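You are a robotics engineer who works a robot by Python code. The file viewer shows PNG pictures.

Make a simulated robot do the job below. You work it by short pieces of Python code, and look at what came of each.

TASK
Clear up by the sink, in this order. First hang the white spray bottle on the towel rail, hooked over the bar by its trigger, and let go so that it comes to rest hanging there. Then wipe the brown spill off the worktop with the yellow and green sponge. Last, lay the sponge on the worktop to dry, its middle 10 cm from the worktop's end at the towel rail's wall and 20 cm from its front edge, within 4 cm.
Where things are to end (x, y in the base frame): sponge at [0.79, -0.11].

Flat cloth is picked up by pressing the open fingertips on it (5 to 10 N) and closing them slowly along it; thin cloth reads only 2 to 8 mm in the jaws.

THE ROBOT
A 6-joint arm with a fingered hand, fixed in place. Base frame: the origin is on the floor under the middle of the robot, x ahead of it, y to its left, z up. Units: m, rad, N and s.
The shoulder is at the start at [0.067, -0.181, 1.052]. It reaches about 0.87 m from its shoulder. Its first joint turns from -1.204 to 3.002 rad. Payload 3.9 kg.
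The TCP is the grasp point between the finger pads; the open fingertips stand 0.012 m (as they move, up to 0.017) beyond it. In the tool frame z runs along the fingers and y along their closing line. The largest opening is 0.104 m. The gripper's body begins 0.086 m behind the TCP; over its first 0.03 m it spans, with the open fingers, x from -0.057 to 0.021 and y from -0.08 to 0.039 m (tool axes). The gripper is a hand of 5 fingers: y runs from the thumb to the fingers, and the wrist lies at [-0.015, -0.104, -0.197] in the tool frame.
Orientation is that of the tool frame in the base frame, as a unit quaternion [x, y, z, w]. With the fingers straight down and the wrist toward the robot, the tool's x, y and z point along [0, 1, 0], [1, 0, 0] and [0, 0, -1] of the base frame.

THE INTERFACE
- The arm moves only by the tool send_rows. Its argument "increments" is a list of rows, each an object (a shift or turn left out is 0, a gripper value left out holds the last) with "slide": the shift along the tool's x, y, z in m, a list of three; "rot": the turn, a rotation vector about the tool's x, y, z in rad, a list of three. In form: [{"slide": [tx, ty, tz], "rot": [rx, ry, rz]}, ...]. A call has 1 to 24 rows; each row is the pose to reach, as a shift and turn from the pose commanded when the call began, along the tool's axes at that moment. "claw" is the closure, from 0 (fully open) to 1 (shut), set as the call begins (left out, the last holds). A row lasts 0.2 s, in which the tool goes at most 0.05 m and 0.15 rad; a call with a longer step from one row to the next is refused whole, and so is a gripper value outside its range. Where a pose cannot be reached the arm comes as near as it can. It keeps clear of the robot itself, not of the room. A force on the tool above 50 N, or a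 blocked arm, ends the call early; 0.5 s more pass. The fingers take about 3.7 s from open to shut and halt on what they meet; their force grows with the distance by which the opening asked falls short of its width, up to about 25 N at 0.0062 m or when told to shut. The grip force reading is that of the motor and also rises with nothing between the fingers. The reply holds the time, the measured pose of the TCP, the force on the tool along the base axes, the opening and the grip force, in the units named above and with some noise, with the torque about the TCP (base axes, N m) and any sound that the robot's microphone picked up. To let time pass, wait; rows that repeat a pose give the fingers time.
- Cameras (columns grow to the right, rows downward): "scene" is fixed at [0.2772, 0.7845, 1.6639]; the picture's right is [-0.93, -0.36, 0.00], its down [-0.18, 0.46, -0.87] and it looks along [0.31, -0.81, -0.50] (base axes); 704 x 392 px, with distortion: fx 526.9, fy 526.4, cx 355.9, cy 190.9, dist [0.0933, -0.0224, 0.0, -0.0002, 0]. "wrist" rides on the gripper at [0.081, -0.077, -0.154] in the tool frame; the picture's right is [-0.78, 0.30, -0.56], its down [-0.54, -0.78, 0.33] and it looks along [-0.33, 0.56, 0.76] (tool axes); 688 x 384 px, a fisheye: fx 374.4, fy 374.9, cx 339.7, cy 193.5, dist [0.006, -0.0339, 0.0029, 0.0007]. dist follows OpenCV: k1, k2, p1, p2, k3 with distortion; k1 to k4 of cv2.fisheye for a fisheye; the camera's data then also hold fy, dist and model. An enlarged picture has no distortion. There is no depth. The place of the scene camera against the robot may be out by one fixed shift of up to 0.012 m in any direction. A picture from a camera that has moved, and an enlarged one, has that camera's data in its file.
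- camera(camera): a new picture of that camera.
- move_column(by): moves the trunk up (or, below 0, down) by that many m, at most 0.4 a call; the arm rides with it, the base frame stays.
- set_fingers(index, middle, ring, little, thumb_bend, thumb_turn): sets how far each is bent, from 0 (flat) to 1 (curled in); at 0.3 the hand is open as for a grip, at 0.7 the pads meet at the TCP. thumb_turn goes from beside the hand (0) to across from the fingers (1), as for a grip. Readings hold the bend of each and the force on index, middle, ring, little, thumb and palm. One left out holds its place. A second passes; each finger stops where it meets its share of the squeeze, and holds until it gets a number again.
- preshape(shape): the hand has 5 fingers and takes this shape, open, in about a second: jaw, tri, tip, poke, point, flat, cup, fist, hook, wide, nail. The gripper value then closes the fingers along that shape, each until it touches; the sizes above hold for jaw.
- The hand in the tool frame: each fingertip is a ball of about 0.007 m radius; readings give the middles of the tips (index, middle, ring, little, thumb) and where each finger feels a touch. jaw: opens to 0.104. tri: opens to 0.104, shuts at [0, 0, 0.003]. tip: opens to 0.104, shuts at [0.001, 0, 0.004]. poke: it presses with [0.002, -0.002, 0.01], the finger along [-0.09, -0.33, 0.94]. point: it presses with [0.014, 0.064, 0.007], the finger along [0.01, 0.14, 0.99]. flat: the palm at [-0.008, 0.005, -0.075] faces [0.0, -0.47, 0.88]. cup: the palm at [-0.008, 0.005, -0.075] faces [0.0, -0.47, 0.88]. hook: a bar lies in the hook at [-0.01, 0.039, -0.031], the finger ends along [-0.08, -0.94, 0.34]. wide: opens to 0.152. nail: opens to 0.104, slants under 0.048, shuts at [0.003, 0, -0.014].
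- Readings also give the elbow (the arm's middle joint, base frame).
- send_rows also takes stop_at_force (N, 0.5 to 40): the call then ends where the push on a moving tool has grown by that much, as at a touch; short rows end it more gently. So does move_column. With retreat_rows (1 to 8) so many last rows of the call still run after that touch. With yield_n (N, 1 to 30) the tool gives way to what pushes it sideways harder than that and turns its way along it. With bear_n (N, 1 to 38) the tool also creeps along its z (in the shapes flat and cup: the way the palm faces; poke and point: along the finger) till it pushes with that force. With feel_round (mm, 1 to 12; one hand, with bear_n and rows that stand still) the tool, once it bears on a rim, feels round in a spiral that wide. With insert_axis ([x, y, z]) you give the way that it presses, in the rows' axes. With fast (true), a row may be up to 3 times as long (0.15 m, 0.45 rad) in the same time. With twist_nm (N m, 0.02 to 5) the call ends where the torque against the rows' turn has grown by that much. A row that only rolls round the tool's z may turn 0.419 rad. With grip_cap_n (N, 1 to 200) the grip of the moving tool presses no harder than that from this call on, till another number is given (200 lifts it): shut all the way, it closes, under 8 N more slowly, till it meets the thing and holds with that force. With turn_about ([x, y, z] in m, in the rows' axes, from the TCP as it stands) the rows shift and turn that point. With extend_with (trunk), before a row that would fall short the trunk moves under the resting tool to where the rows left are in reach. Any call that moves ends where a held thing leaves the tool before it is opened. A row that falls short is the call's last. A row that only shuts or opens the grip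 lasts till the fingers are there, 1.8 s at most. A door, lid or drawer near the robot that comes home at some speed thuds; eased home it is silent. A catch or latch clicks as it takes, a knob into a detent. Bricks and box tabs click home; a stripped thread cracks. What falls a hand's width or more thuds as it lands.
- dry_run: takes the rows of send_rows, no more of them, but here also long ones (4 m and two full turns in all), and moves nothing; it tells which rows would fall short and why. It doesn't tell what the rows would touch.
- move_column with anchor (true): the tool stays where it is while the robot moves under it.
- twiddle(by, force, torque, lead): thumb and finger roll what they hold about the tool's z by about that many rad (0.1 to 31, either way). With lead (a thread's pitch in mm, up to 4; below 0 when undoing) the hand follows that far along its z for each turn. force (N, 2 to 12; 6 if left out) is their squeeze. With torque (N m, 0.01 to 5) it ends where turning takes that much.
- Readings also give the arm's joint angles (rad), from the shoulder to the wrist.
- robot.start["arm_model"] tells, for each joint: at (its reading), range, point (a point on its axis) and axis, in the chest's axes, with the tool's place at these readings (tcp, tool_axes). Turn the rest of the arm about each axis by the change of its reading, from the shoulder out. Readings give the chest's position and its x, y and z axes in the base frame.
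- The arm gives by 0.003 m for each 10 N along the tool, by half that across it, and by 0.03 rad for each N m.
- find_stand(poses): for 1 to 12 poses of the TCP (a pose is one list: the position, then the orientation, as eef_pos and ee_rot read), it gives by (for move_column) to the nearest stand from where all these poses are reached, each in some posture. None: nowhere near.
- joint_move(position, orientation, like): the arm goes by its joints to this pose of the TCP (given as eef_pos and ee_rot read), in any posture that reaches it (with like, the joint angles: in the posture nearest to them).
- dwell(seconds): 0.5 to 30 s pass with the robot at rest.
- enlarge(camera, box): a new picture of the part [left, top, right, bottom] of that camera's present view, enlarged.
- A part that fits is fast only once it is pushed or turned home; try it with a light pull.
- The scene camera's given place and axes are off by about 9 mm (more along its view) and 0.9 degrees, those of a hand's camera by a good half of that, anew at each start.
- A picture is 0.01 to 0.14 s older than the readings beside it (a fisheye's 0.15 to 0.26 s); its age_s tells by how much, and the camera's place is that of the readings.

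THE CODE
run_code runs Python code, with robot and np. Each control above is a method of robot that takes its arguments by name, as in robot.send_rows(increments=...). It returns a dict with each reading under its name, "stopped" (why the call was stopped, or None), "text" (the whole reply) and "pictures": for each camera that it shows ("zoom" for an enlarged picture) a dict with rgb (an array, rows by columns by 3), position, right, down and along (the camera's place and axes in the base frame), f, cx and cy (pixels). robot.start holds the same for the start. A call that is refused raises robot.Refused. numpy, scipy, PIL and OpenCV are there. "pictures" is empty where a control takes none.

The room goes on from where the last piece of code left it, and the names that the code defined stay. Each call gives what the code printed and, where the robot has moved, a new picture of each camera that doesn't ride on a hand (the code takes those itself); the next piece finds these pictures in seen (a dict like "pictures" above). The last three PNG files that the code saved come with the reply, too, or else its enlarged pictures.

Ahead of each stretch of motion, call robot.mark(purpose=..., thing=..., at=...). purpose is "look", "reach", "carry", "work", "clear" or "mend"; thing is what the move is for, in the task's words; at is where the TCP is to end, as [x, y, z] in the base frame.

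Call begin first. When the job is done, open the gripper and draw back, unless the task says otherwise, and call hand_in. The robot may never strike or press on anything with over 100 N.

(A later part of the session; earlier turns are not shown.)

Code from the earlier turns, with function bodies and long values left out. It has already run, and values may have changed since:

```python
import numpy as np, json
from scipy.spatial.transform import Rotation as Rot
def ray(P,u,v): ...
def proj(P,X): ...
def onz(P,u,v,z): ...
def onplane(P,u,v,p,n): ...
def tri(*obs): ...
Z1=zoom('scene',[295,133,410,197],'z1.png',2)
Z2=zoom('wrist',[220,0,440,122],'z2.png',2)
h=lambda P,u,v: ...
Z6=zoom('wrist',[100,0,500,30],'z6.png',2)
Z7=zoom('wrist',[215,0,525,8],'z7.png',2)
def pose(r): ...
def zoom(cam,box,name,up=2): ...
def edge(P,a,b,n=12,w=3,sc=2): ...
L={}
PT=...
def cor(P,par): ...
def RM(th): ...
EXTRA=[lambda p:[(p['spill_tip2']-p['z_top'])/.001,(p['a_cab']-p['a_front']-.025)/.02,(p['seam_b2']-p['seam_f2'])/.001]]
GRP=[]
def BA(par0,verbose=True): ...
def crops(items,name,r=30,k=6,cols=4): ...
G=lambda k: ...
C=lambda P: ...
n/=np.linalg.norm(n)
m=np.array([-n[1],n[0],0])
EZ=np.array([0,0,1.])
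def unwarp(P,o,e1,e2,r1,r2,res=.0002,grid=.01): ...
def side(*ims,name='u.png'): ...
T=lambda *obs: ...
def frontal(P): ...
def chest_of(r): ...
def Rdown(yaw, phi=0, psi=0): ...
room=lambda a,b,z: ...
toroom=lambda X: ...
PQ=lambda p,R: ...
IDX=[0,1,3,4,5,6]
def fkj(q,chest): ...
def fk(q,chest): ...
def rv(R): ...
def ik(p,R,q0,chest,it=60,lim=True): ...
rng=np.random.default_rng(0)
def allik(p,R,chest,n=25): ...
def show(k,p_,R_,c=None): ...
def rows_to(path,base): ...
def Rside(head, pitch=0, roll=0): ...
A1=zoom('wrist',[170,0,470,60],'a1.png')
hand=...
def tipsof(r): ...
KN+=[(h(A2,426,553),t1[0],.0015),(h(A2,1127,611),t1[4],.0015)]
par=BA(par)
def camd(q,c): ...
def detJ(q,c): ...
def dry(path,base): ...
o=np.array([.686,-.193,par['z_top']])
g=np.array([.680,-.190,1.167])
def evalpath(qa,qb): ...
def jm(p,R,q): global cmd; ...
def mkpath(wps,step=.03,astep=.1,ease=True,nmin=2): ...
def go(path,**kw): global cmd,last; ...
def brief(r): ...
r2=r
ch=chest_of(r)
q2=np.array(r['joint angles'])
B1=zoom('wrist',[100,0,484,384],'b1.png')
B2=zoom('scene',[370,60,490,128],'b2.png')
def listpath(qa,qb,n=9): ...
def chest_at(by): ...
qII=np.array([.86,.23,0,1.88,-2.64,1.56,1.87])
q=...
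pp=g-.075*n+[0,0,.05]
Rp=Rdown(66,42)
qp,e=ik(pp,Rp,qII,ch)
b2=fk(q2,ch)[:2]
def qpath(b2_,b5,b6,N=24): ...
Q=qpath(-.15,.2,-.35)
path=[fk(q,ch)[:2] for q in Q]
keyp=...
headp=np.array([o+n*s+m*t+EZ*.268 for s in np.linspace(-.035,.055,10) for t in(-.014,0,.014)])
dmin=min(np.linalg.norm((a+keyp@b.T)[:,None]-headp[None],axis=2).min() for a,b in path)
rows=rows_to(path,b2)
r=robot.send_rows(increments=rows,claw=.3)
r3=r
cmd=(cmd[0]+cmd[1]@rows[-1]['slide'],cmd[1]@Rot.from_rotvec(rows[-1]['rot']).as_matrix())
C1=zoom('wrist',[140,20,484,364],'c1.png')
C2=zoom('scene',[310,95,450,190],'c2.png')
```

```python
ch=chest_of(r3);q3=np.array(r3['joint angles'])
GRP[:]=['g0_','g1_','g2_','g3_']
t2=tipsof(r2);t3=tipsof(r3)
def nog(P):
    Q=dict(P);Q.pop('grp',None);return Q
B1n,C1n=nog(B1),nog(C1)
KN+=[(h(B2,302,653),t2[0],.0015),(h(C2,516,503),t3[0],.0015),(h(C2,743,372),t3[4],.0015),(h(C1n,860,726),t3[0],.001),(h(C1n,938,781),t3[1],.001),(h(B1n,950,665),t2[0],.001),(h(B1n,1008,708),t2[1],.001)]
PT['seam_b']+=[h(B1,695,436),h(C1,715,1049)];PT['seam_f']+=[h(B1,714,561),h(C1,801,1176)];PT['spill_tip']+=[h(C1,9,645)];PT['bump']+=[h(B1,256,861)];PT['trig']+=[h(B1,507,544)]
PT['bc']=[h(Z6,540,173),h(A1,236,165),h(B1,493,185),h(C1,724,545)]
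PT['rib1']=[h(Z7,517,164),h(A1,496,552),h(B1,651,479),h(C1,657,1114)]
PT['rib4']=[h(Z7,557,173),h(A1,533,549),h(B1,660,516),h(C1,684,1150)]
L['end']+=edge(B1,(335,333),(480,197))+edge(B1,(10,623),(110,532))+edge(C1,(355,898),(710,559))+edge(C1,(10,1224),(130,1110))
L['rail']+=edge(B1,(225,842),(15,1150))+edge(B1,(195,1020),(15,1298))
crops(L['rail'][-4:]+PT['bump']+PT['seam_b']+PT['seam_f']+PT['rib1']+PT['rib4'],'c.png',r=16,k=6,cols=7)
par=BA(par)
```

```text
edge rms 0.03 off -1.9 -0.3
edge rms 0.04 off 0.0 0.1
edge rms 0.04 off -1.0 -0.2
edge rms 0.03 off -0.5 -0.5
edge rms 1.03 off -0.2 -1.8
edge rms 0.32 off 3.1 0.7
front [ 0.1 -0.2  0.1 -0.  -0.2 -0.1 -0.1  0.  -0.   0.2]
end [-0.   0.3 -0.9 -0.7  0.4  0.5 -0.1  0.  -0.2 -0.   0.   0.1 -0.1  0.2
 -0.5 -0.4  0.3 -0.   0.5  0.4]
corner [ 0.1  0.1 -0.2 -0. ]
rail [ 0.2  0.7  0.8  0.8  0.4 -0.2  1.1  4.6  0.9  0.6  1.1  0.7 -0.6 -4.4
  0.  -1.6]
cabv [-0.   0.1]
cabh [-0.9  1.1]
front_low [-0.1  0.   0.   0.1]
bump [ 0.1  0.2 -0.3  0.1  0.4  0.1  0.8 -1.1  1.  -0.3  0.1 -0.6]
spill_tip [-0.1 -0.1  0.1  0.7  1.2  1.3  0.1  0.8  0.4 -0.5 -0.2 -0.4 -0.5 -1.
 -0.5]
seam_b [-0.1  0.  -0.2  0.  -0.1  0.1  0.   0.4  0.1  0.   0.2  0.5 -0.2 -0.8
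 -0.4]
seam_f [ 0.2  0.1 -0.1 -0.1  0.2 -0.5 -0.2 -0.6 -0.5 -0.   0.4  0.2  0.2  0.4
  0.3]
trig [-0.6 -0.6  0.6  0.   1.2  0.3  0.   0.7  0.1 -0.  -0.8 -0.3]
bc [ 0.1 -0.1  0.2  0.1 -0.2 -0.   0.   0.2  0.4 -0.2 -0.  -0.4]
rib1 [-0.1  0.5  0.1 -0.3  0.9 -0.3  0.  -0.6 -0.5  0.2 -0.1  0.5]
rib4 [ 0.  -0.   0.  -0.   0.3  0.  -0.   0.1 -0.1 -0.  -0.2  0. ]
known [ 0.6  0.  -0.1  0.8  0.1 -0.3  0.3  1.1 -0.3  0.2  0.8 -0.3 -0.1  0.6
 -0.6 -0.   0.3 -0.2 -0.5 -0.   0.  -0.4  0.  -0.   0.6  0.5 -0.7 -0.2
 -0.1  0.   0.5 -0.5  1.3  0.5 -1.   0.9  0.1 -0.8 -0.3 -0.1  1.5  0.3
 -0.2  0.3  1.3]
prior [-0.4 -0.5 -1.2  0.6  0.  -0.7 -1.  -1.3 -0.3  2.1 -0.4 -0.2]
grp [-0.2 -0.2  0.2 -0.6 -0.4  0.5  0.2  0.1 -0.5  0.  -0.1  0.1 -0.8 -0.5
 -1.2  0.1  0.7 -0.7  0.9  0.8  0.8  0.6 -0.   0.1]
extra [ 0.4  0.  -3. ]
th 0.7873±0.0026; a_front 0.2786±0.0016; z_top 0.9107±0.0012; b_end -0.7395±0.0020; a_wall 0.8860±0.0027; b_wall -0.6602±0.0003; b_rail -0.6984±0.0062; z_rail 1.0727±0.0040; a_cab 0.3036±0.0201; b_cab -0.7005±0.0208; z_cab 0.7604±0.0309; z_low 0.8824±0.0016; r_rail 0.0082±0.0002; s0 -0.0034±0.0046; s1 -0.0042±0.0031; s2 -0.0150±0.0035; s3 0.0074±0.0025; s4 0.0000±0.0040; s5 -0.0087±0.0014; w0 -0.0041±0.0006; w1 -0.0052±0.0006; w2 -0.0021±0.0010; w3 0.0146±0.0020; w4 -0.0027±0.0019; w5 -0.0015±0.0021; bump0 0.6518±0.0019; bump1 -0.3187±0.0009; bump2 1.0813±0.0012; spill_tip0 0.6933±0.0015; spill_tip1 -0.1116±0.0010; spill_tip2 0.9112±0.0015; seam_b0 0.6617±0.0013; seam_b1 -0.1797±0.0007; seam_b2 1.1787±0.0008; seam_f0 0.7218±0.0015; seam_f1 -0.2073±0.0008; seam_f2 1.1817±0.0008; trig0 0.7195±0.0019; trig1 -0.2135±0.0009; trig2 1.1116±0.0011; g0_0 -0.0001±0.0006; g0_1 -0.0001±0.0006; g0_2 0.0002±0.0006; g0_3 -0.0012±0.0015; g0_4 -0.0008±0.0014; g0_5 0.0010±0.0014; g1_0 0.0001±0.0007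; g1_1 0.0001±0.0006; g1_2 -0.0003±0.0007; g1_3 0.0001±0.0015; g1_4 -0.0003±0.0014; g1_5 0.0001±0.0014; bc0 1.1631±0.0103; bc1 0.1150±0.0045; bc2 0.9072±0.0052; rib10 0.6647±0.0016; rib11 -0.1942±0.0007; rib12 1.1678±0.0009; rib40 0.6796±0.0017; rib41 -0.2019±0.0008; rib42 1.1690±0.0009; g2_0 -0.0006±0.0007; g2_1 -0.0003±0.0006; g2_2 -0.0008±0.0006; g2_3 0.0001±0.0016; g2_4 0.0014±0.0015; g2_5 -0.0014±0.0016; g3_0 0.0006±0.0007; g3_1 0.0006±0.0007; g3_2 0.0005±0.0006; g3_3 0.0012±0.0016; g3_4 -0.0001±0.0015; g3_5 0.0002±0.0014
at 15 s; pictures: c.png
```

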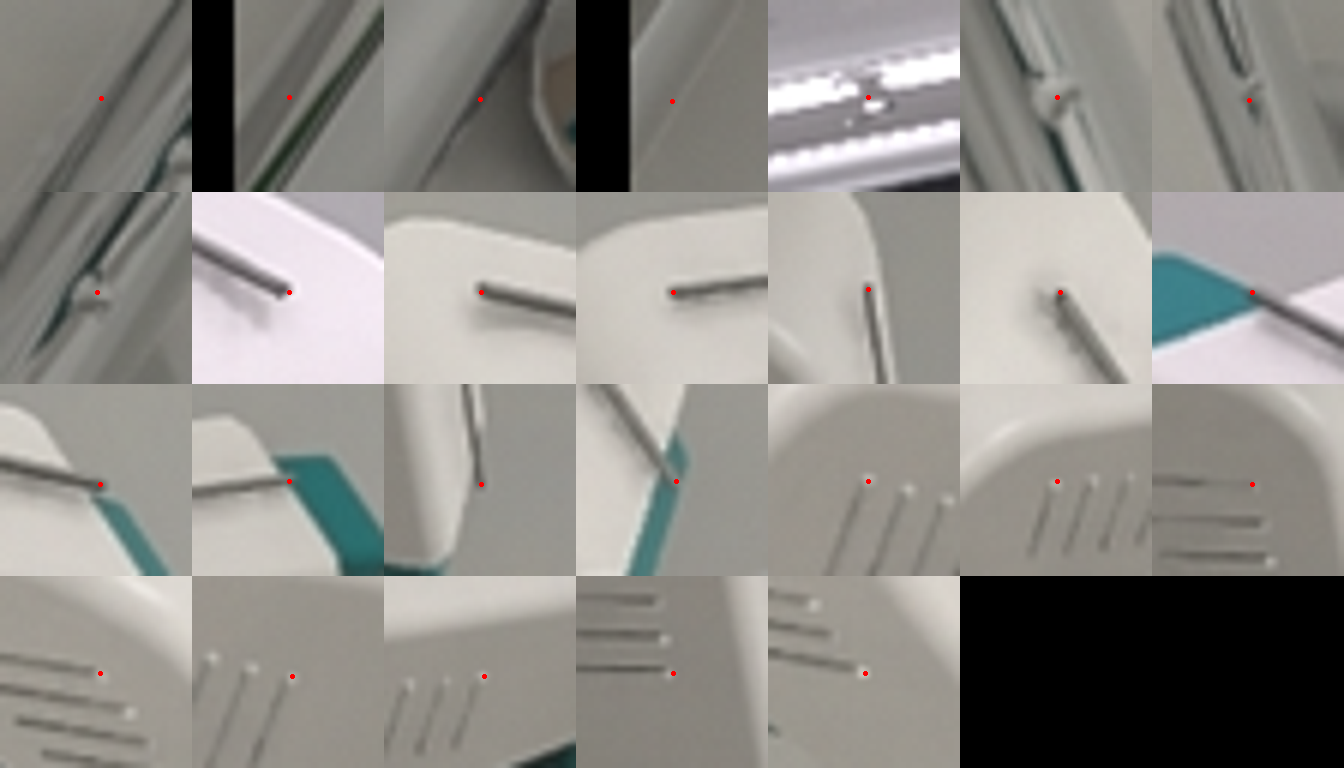

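```python
P,u,v=L['rail'][-4];L['rail'][-4]=(P,u-1.2,v-.8)
P,u,v=L['rail'][-3];L['rail'][-3]=(P,u-3.2,v-2.2)
PT['rend']=[h(Z1,888,455),h(Z2,902,360),h(A1,641,924),h(B1,273,827)]
PT['ros']=[h(Z1,845,318),h(Z2,1112,462),h(A1,773,962),h(B1,294,995)]
EXTRA[:]=[lambda p:[(p['spill_tip2']-p['z_top'])/.001,(p['bc2']-p['z_top'])/.002,(p['a_cab']-p['a_front']-.025)/.02,(p['b_wall']+.76)/.01,
  (np.hypot((RM(p['th'])@[p['bump0'],p['bump1'],0])[1]-p['b_rail'],p['bump2']-p['z_rail'])-p['r_rail'])/.0007,(p['ros2']-p['z_rail'])/.001]]
par=BA(par,False)
print({k:round(par[k],4) for k in('th','a_front','z_top','b_end','b_rail','z_rail','r_rail')},toroom(G('rend')),toroom(G('ros')),toroom(G('bump')))
n=G('seam_f')-G('seam_b');n[2]=0;n/=np.linalg.norm(n);m=np.array([-n[1],n[0],0]);print(np.degrees(np.arctan2(n[1],n[0])))
X,e=T(h(Z1,596,503),h(Z7,443,313),h(B1,516,458));print(X,e)
o=X.copy();o[2]=par['z_top'];o+=m*((G('seam_b')-o)@m);print(o)
BF=np.stack([n,m,EZ],1)
for k in('seam_b','seam_f','trig','rib1','rib4'):print(k,(G(k)-o)@BF)
side(unwarp(Z1,o+m*.012,n,EZ,(-.05,.07),(.17,.28)),unwarp(B1,o-m*.012,n,EZ,(-.05,.07),(.17,.28)),name='u2.png')
side(unwarp(Z1,o+m*.006,n,EZ,(-.05,.07),(.17,.28)),unwarp(B1,o-m*.006,n,EZ,(-.05,.07),(.17,.28)),name='u1.png')
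side(unwarp(Z1,o,frontal(Z1),EZ,(-.05,.05),(.15,.28)),unwarp(B1,o,frontal(B1),EZ,(-.05,.05),(.15,.28)),name='u3.png')
```

```text
{'th': np.float64(0.7878), 'a_front': np.float64(0.2783), 'z_top': np.float64(0.9108), 'b_end': np.float64(-0.74), 'b_rail': np.float64(-0.6933), 'z_rail': np.float64(1.0758), 'r_rail': np.float64(0.0083)} [ 0.251  -0.6931  1.076 ] [ 0.2334 -0.7576  1.0757] [ 0.2343 -0.687   1.0814]
-24.943366111948432
[ 0.685  -0.1907  1.1203] [0.0006, 0.0009, 0.0011]
[ 0.6851 -0.1905  0.9108]
seam_b [-0.0256 -0.      0.2677]
seam_f [ 0.0396 -0.      0.2713]
trig [ 0.0407 -0.0064  0.2011]
rib1 [-0.0172 -0.012   0.2571]
rib4 [-0.0004 -0.0127  0.2583]
view angle from n -42.5249413334904
view angle from n 36.35044592378004
at 15 s; pictures: u2.png, u1.png, u3.png
```

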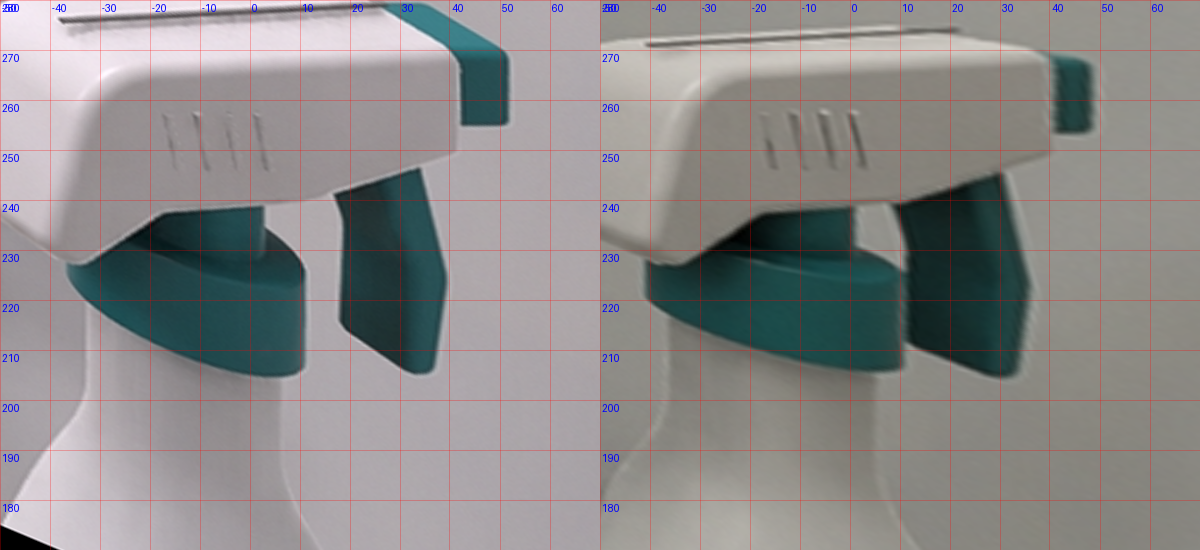

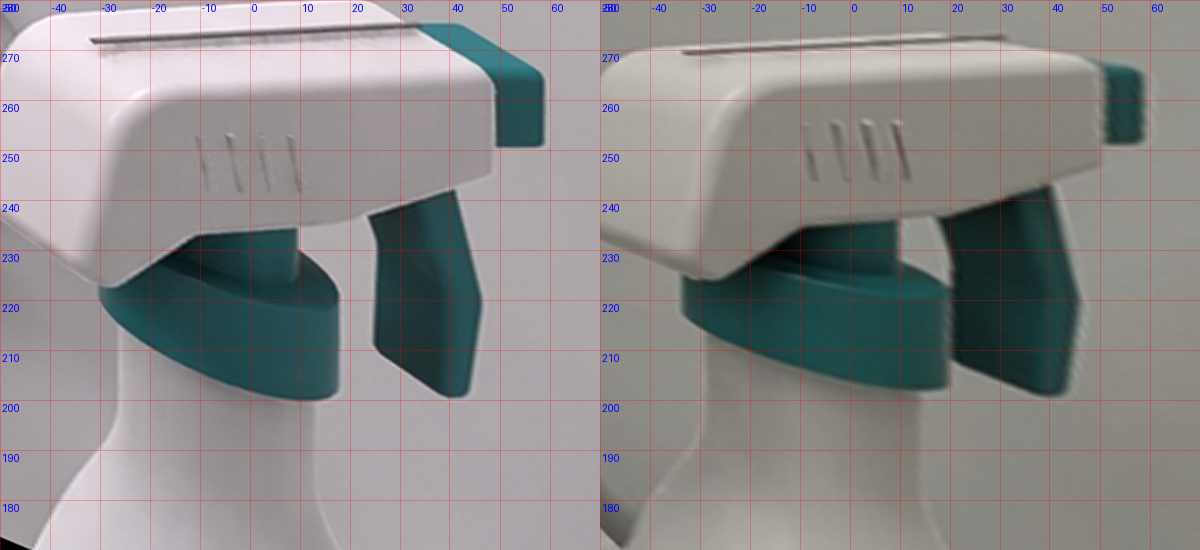

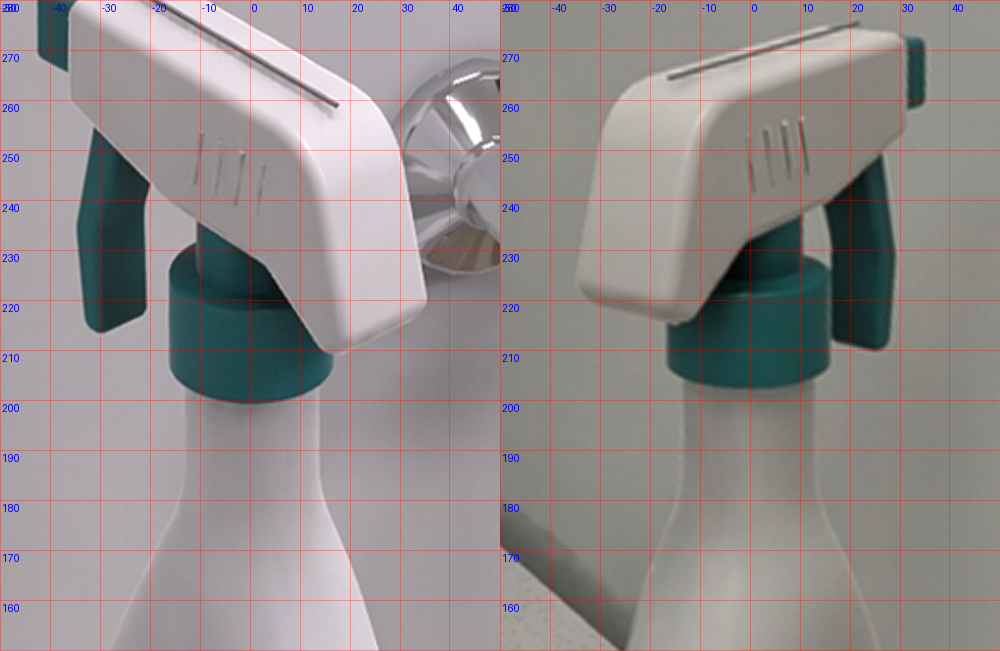

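```python
Rg=Rdown(65.1,42);g=o+n*-.0034+EZ*.2552
robot.mark(purpose='reach',thing='white spray bottle',at=[float(v) for v in g])
path=mkpath([(g,Rg)],step=.015);print(dry(path,cmd))
r=go(path,claw=.55);brief(r);r4=r
D1=zoom('wrist',[140,60,464,384],'d1.png');D1['grp']='g4_'
D2=zoom('scene',[295,115,410,197],'d2.png')
print((tipsof(r)-o)@BF)
```

```text
every row is in reach
time: 17.3
eef_pos: [0.6825, -0.1886, 1.1658]
ee_rot: [0.202, 0.911, -0.077, 0.351]
contact_force: [-0.5, 0.2, 0.3]
moment: [0.03, 0.0, -0.01]
finger_gap: 0.045
gripper_force: 0.2
bend: [0.52, 0.52, 0.95, 0.96, 0.53, 1.0]
finger forces: [0.0, 0.0, 0.0, 0.0, 0.0, 0.1]
fingertips: [[0.0079, 0.0309, 0.0037], [-0.0071, 0.0317, 0.0039], [-0.0251, -0.0066, -0.0552], [-0.0372, -0.0079, -0.0622], [0.0002, -0.0315, 0.0024]]
joint angles: [1.07, 0.251, 0.0, 1.346, -2.567, 1.515, 1.831]
joints allow a turn about the tool's z of: [0.698, -1.047]
room [ 0.3478 -0.6168  1.1658] F room [-0.2  0.5  0.3] stopped None
[[-0.0065  0.0316  0.247 ]
 [ 0.0047  0.0324  0.2569]
 [-0.0216 -0.006   0.3128]
 [-0.0173 -0.0073  0.3261]
 [-0.0017 -0.0308  0.253 ]]
at 17 s; pictures: scene, d1.png, d2.png
```

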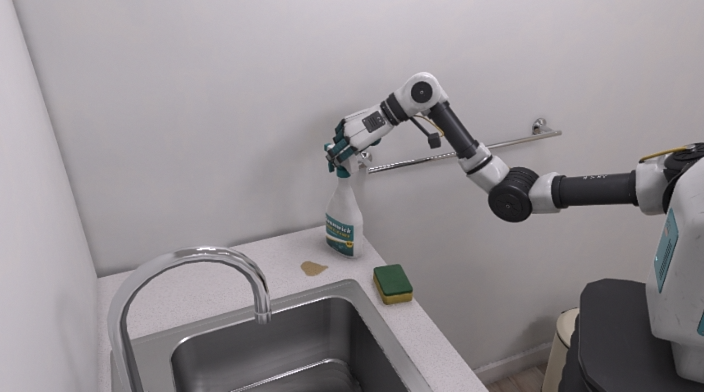

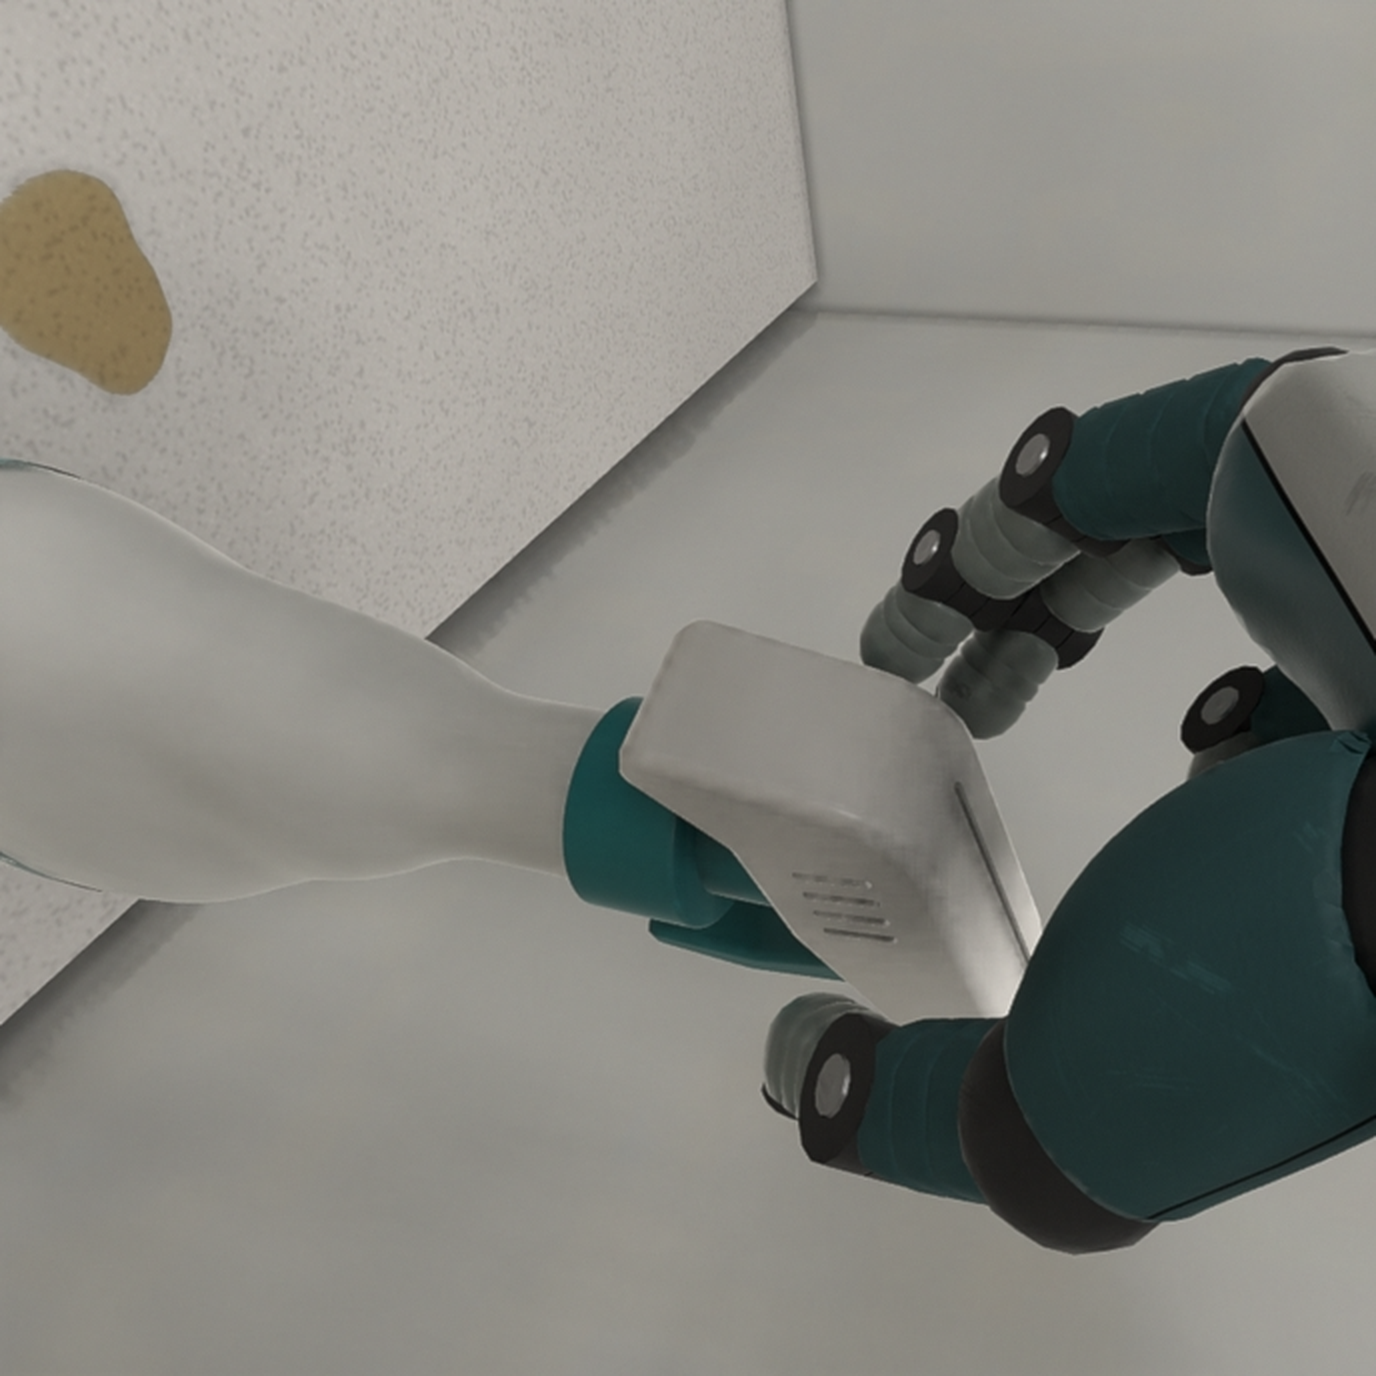

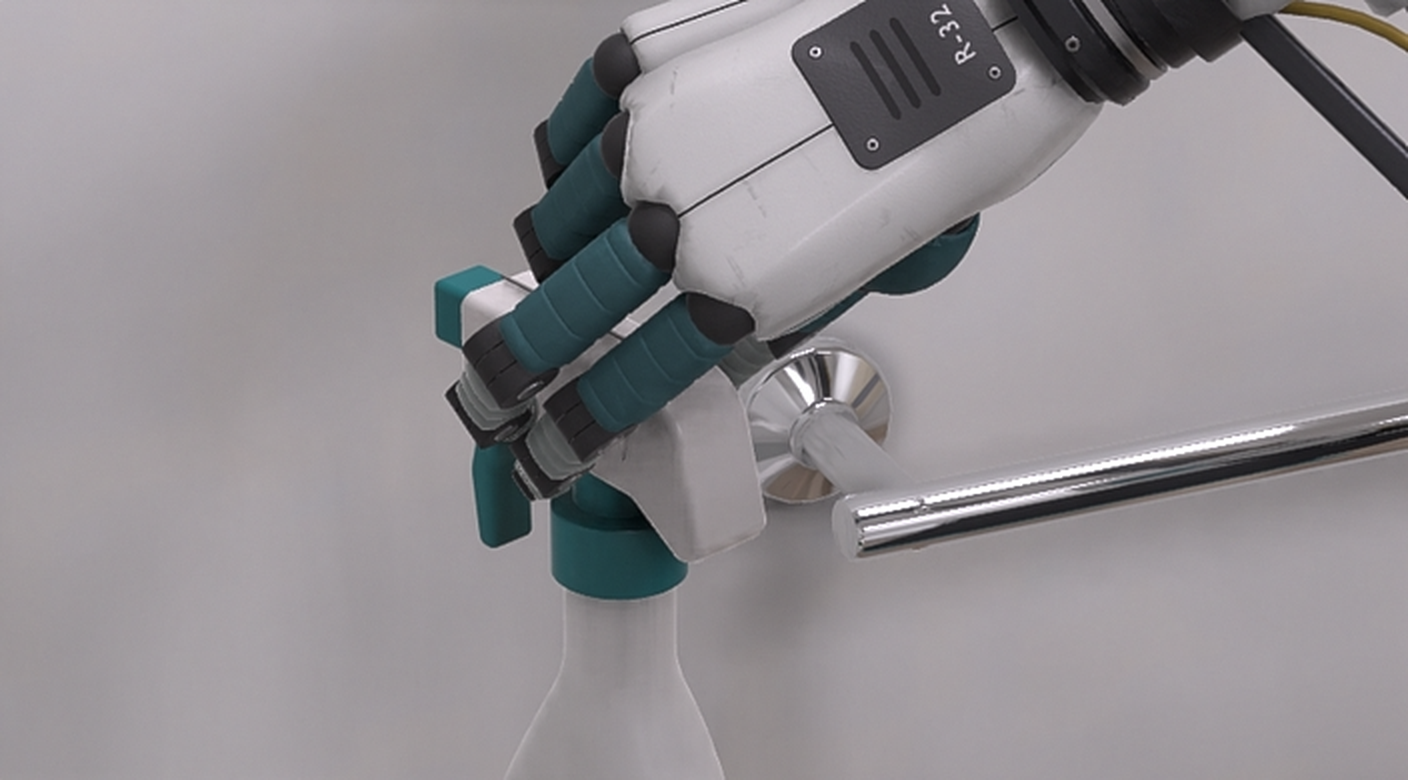

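```python
pr=proj(C(D1),[G('seam_b'),G('rib1'),G('rib4'),G('trig')])*2+.5;print(pr)
assert np.linalg.norm(pr[0]-[958,784])<15
r=go([cmd],claw=1.0);brief(r);r5=r
E1=zoom('wrist',[140,60,464,384],'e1.png')
E2=zoom('scene',[280,115,420,265],'e2.png')
```

```text
[[961.3323 799.4673]
 [869.8067 897.9438]
 [900.8036 956.098 ]
 [655.7806 946.8586]]
Traceback (most recent call last):
  File "code34", line 3, in <module>
    assert np.linalg.norm(pr[0]-[958,784])<15
           ^^^^^^^^^^^^^^^^^^^^^^^^^^^^^^^^^^
AssertionError
at 17 s; pictures: none, as the robot has not moved
```

```python
print(proj(C(D1),tipsof(r4)[:2])*2+.5)
r=go([cmd],claw=1.0);brief(r);r5=r
E1=zoom('wrist',[140,60,464,384],'e1.png')
E2=zoom('scene',[280,115,420,265],'e2.png')
```

```text
[[905.9979 660.7705]
 [977.8424 704.4364]]
time: 19.3
eef_pos: [0.6828, -0.189, 1.166]
ee_rot: [0.203, 0.911, -0.077, 0.351]
contact_force: [1.4, -1.2, 0.3]
mean force: [0.18, -0.18, -0.1]
moment: [0.01, -0.04, -0.05]
finger_gap: 0.0162
gripper_force: 24.8
bend: [0.63, 0.63, 0.98, 1.0, 0.64, 1.0]
finger forces: [12.3, 12.1, 0.1, 0.1, 24.7, 0.1]
fingertips: [[0.01, 0.0169, 0.0032], [-0.0081, 0.017, 0.005], [-0.0238, -0.0073, -0.0604], [-0.036, -0.0079, -0.0665], [-0.0004, -0.0161, 0.0032]]
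touch: [[0.0095, 0.0119, 0.0043], [-0.0082, 0.0124, 0.0034], -, -, [0.0002, -0.0119, 0.0027]]
joint angles: [1.072, 0.251, 0.0, 1.346, -2.567, 1.513, 1.831]
joints allow a turn about the tool's z of: [0.698, -1.047]
room [ 0.3477 -0.6173  1.166 ] F room [ 0.1 -1.8  0.3] stopped None
at 19 s; pictures: scene, e1.png, e2.png
```

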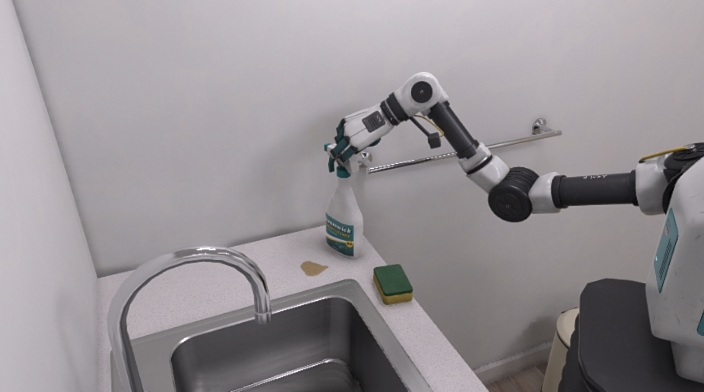

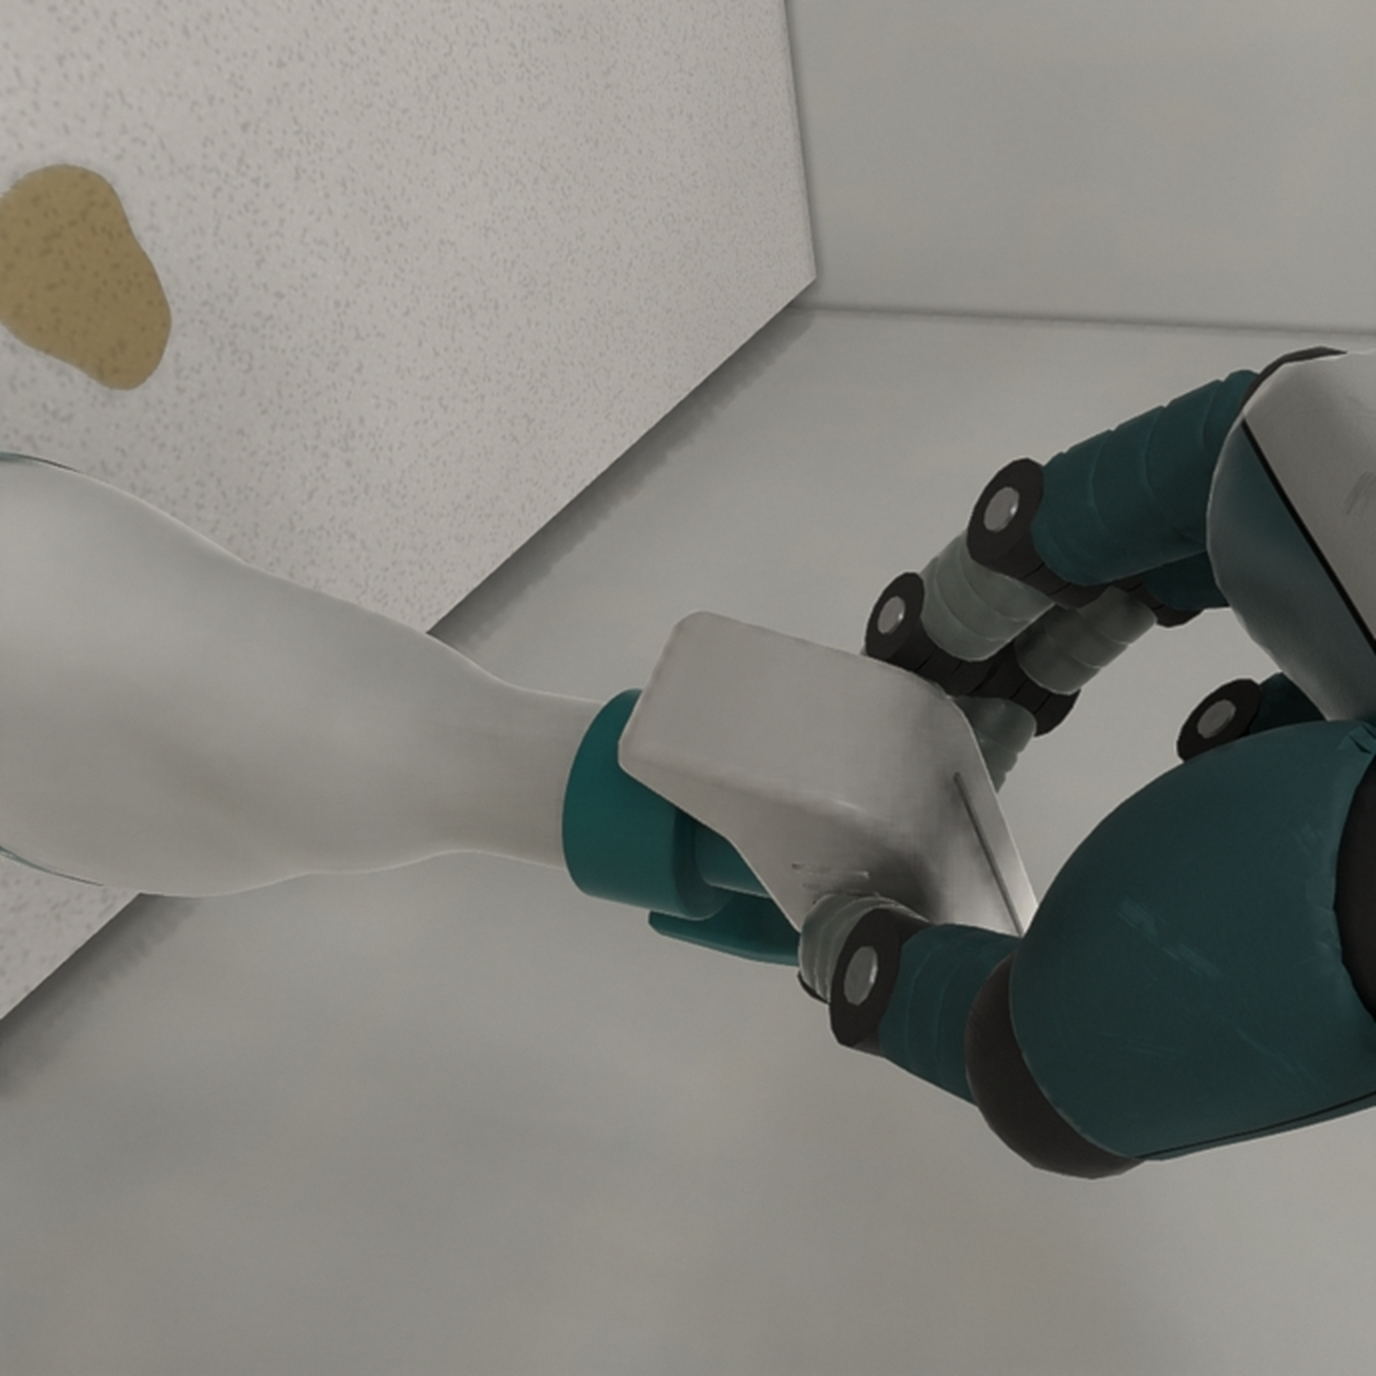

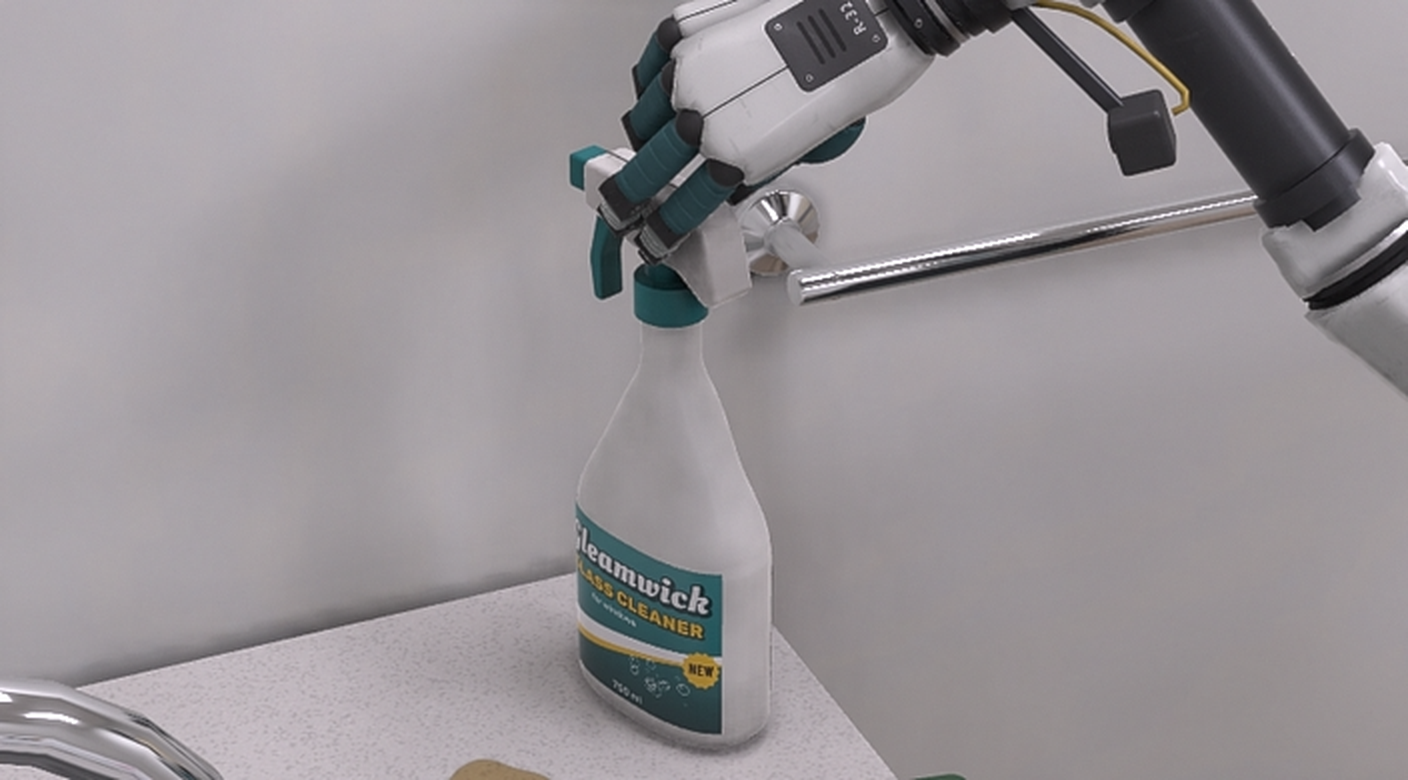

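```python
AH=.14
robot.mark(purpose='carry',thing='white spray bottle',at=[float(v) for v in room(AH,-.662,1.095)])
r=go(mkpath([(g+[0,0,.02],Rg)],step=.006));brief(r);r6=r
F1=zoom('wrist',[140,60,464,384],'f1.png')
F2=zoom('scene',[280,115,420,265],'f2.png')
```

```text
time: 20.4
eef_pos: [0.682, -0.1875, 1.187]
ee_rot: [0.203, 0.911, -0.078, 0.35]
contact_force: [0.8, 0.5, -7.4]
moment: [0.01, 0.01, 0.03]
finger_gap: 0.0162
gripper_force: 25.3
bend: [0.62, 0.63, 1.0, 1.0, 0.64, 1.0]
finger forces: [11.9, 11.9, 0.0, 0.0, 23.9, 0.0]
fingertips: [[0.0095, 0.0168, 0.004], [-0.0081, 0.017, 0.005], [-0.025, -0.0053, -0.0647], [-0.0368, -0.0057, -0.07], [0.0012, -0.0155, 0.0022]]
touch: [[0.0102, 0.0132, 0.0038], [-0.0081, 0.0139, 0.0043], -, -, [0.0009, -0.011, 0.0029]]
joint angles: [1.117, 0.248, 0.0, 1.333, -2.574, 1.548, 1.838]
joints allow a turn about the tool's z of: [0.698, -1.047]
room [ 0.3482 -0.6157  1.187 ] F room [ 0.9 -0.2 -7.4] stopped None
at 20 s; pictures: scene, f1.png, f2.png
```

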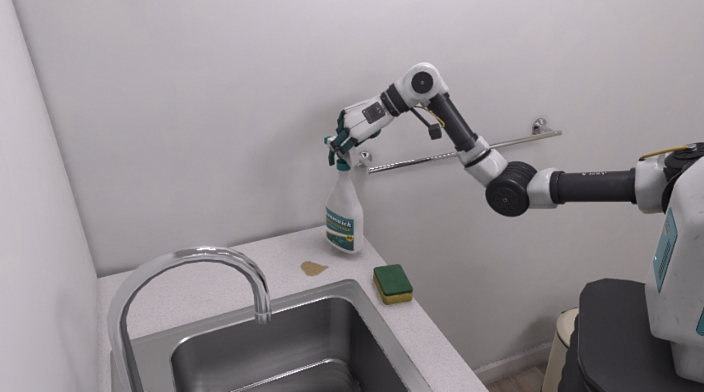

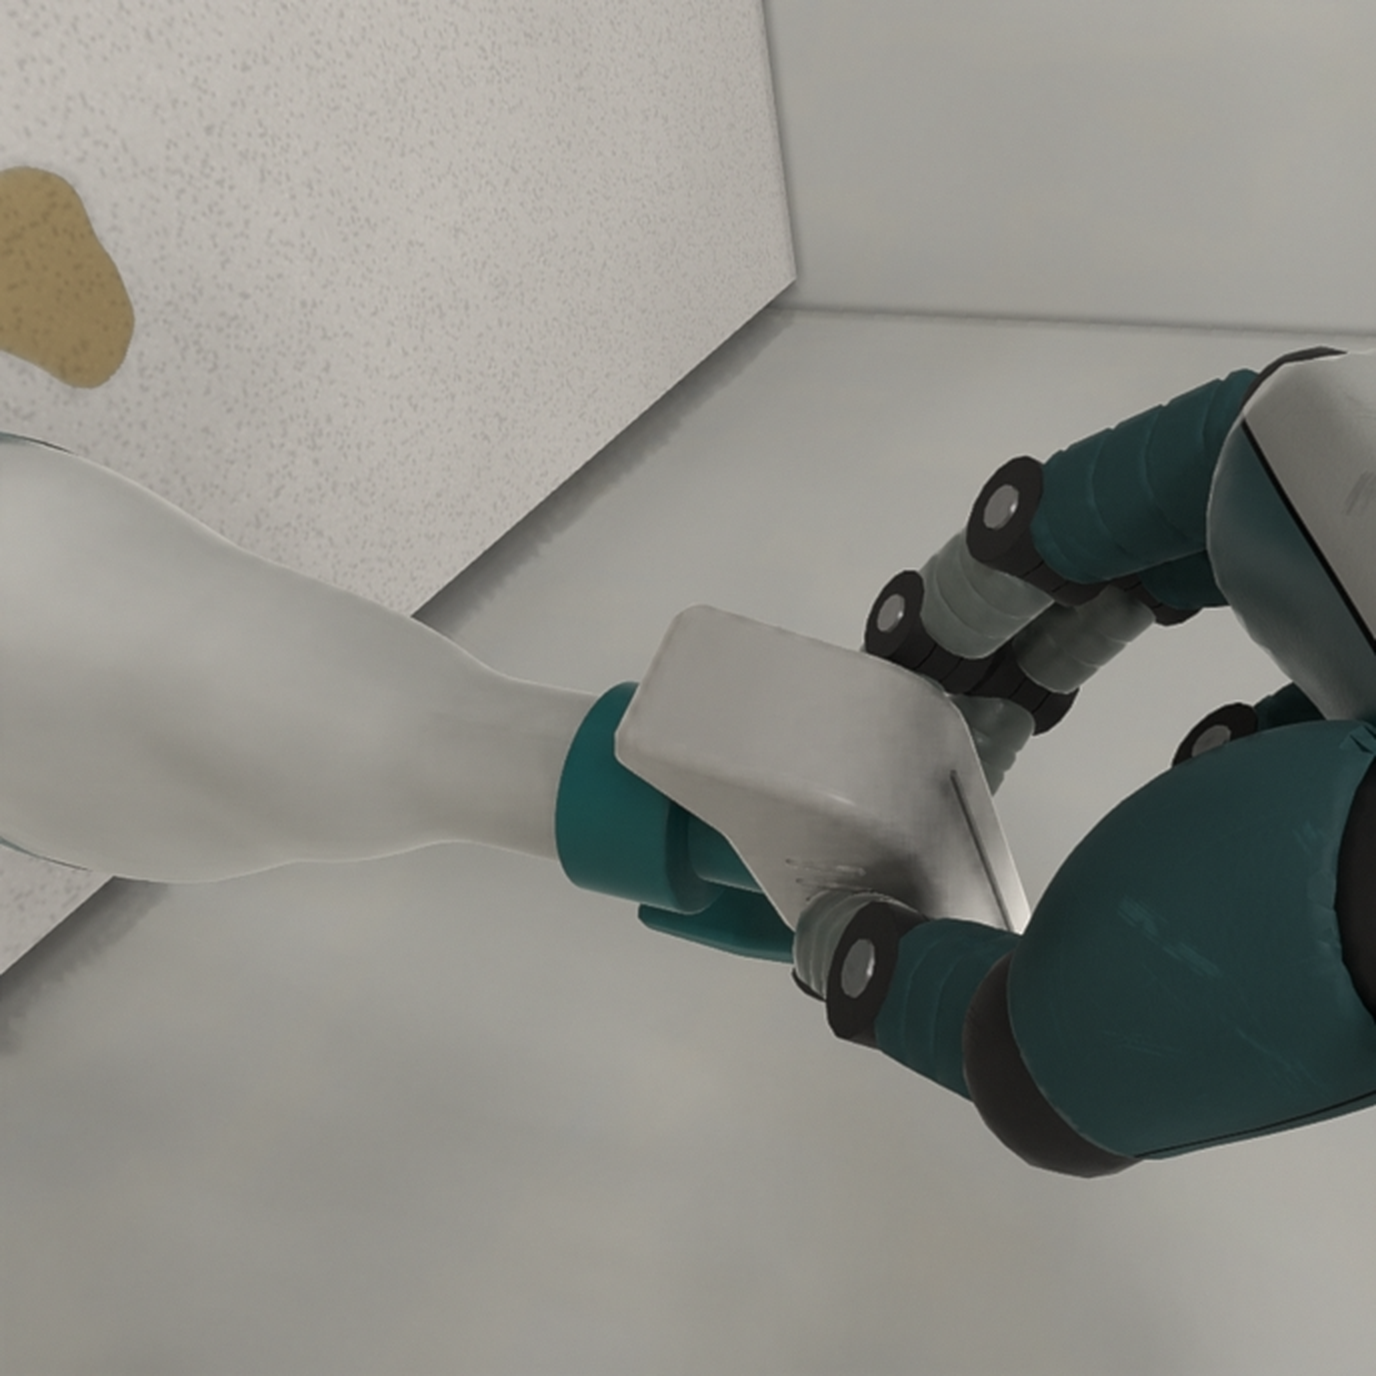

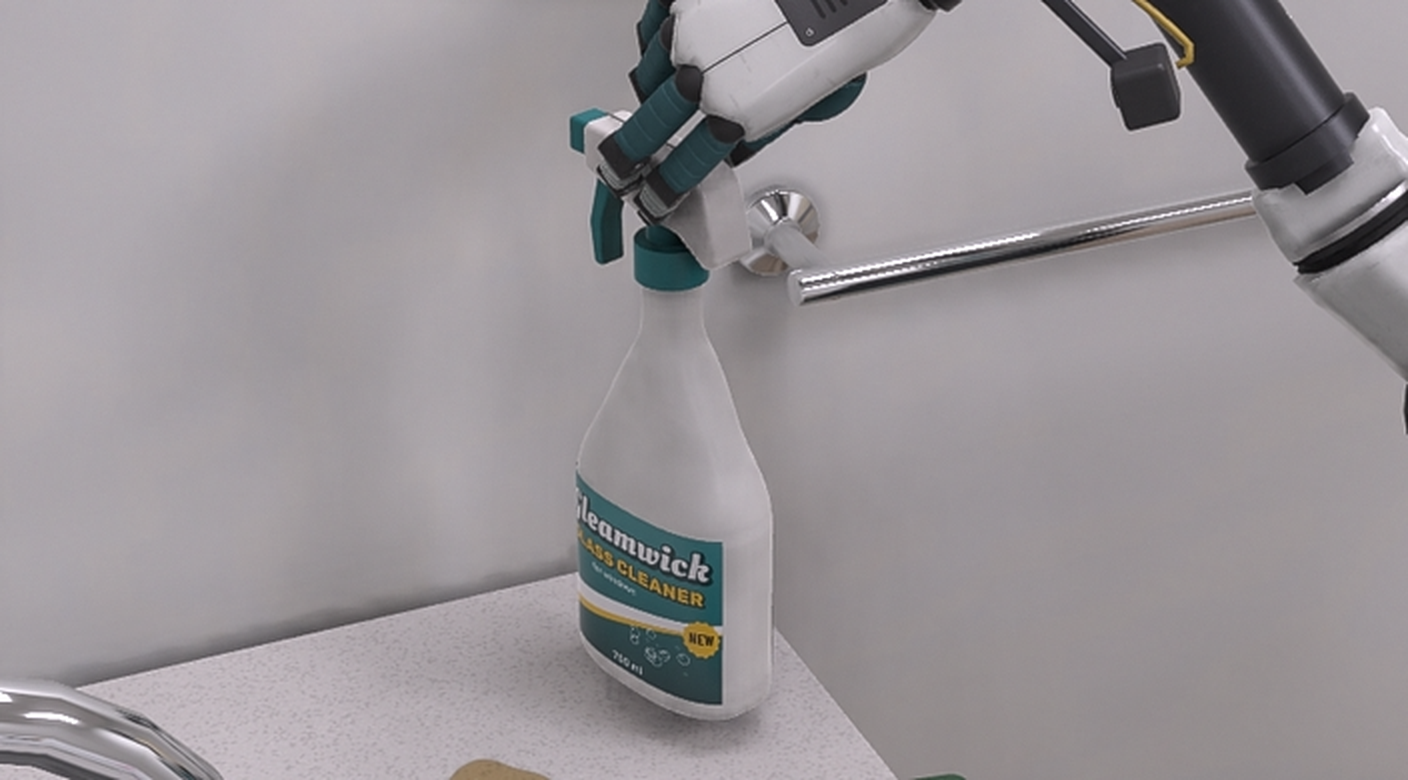

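```python
YAW=np.degrees(par['th']);Rh=Rdown(YAW,42)
path=mkpath([(room(.235,-.612,1.186),Rdown(53,42)),(room(.16,-.628,1.16),Rdown(46,42)),(room(AH,-.660,1.148),Rh)],step=.014)
print(len(path),dry(path,cmd));print(toroom([p for p,_ in path]).round(3).tolist())
assert dry(path,cmd).startswith('every')
r=go(path);brief(r);r7=r
G1=zoom('wrist',[140,60,464,384],'g1.png');G1['grp']='g7_'
G2=zoom('scene',[370,125,485,189],'g2.png')
G3=zoom('wrist',[60,300,460,384],'g3.png');G3['grp']='g7_'
```

```text
17 every row is in reach
[[0.34, -0.616, 1.187], [0.331, -0.616, 1.188], [0.32, -0.615, 1.189], [0.306, -0.615, 1.19], [0.291, -0.614, 1.19], [0.275, -0.613, 1.19], [0.258, -0.613, 1.189], [0.24, -0.612, 1.187], [0.221, -0.612, 1.183], [0.203, -0.613, 1.178], [0.187, -0.615, 1.172], [0.172, -0.62, 1.166], [0.161, -0.627, 1.161], [0.153, -0.636, 1.156], [0.147, -0.645, 1.153], [0.143, -0.654, 1.15], [0.14, -0.66, 1.148]]
time: 24.4
eef_pos: [0.5664, -0.3683, 1.1476]
ee_rot: [0.357, 0.864, -0.137, 0.328]
contact_force: [0.2, -0.2, -7.8]
moment: [0.03, 0.0, 0.01]
finger_gap: 0.0155
gripper_force: 25.1
bend: [0.62, 0.63, 1.0, 1.0, 0.64, 1.0]
finger forces: [11.6, 11.7, 0.0, 0.1, 23.4, 0.0]
fingertips: [[0.0079, 0.0168, 0.0035], [-0.009, 0.0166, 0.0036], [-0.025, -0.0053, -0.0647], [-0.0368, -0.0057, -0.07], [0.0012, -0.0155, 0.0022]]
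touch: [[0.0094, 0.0126, 0.0035], [-0.0095, 0.0117, 0.004], -, -, [0.0002, -0.011, 0.003]]
joint angles: [0.777, 0.819, 0.0, 1.716, -2.292, 1.478, 2.225]
joints allow a turn about the tool's z of: [0.524, -0.698]
room [ 0.1385 -0.6613  1.1476] F room [-0.  -0.3 -7.8] stopped None
at 24 s; pictures: scene, g1.png, g2.png, g3.png
```

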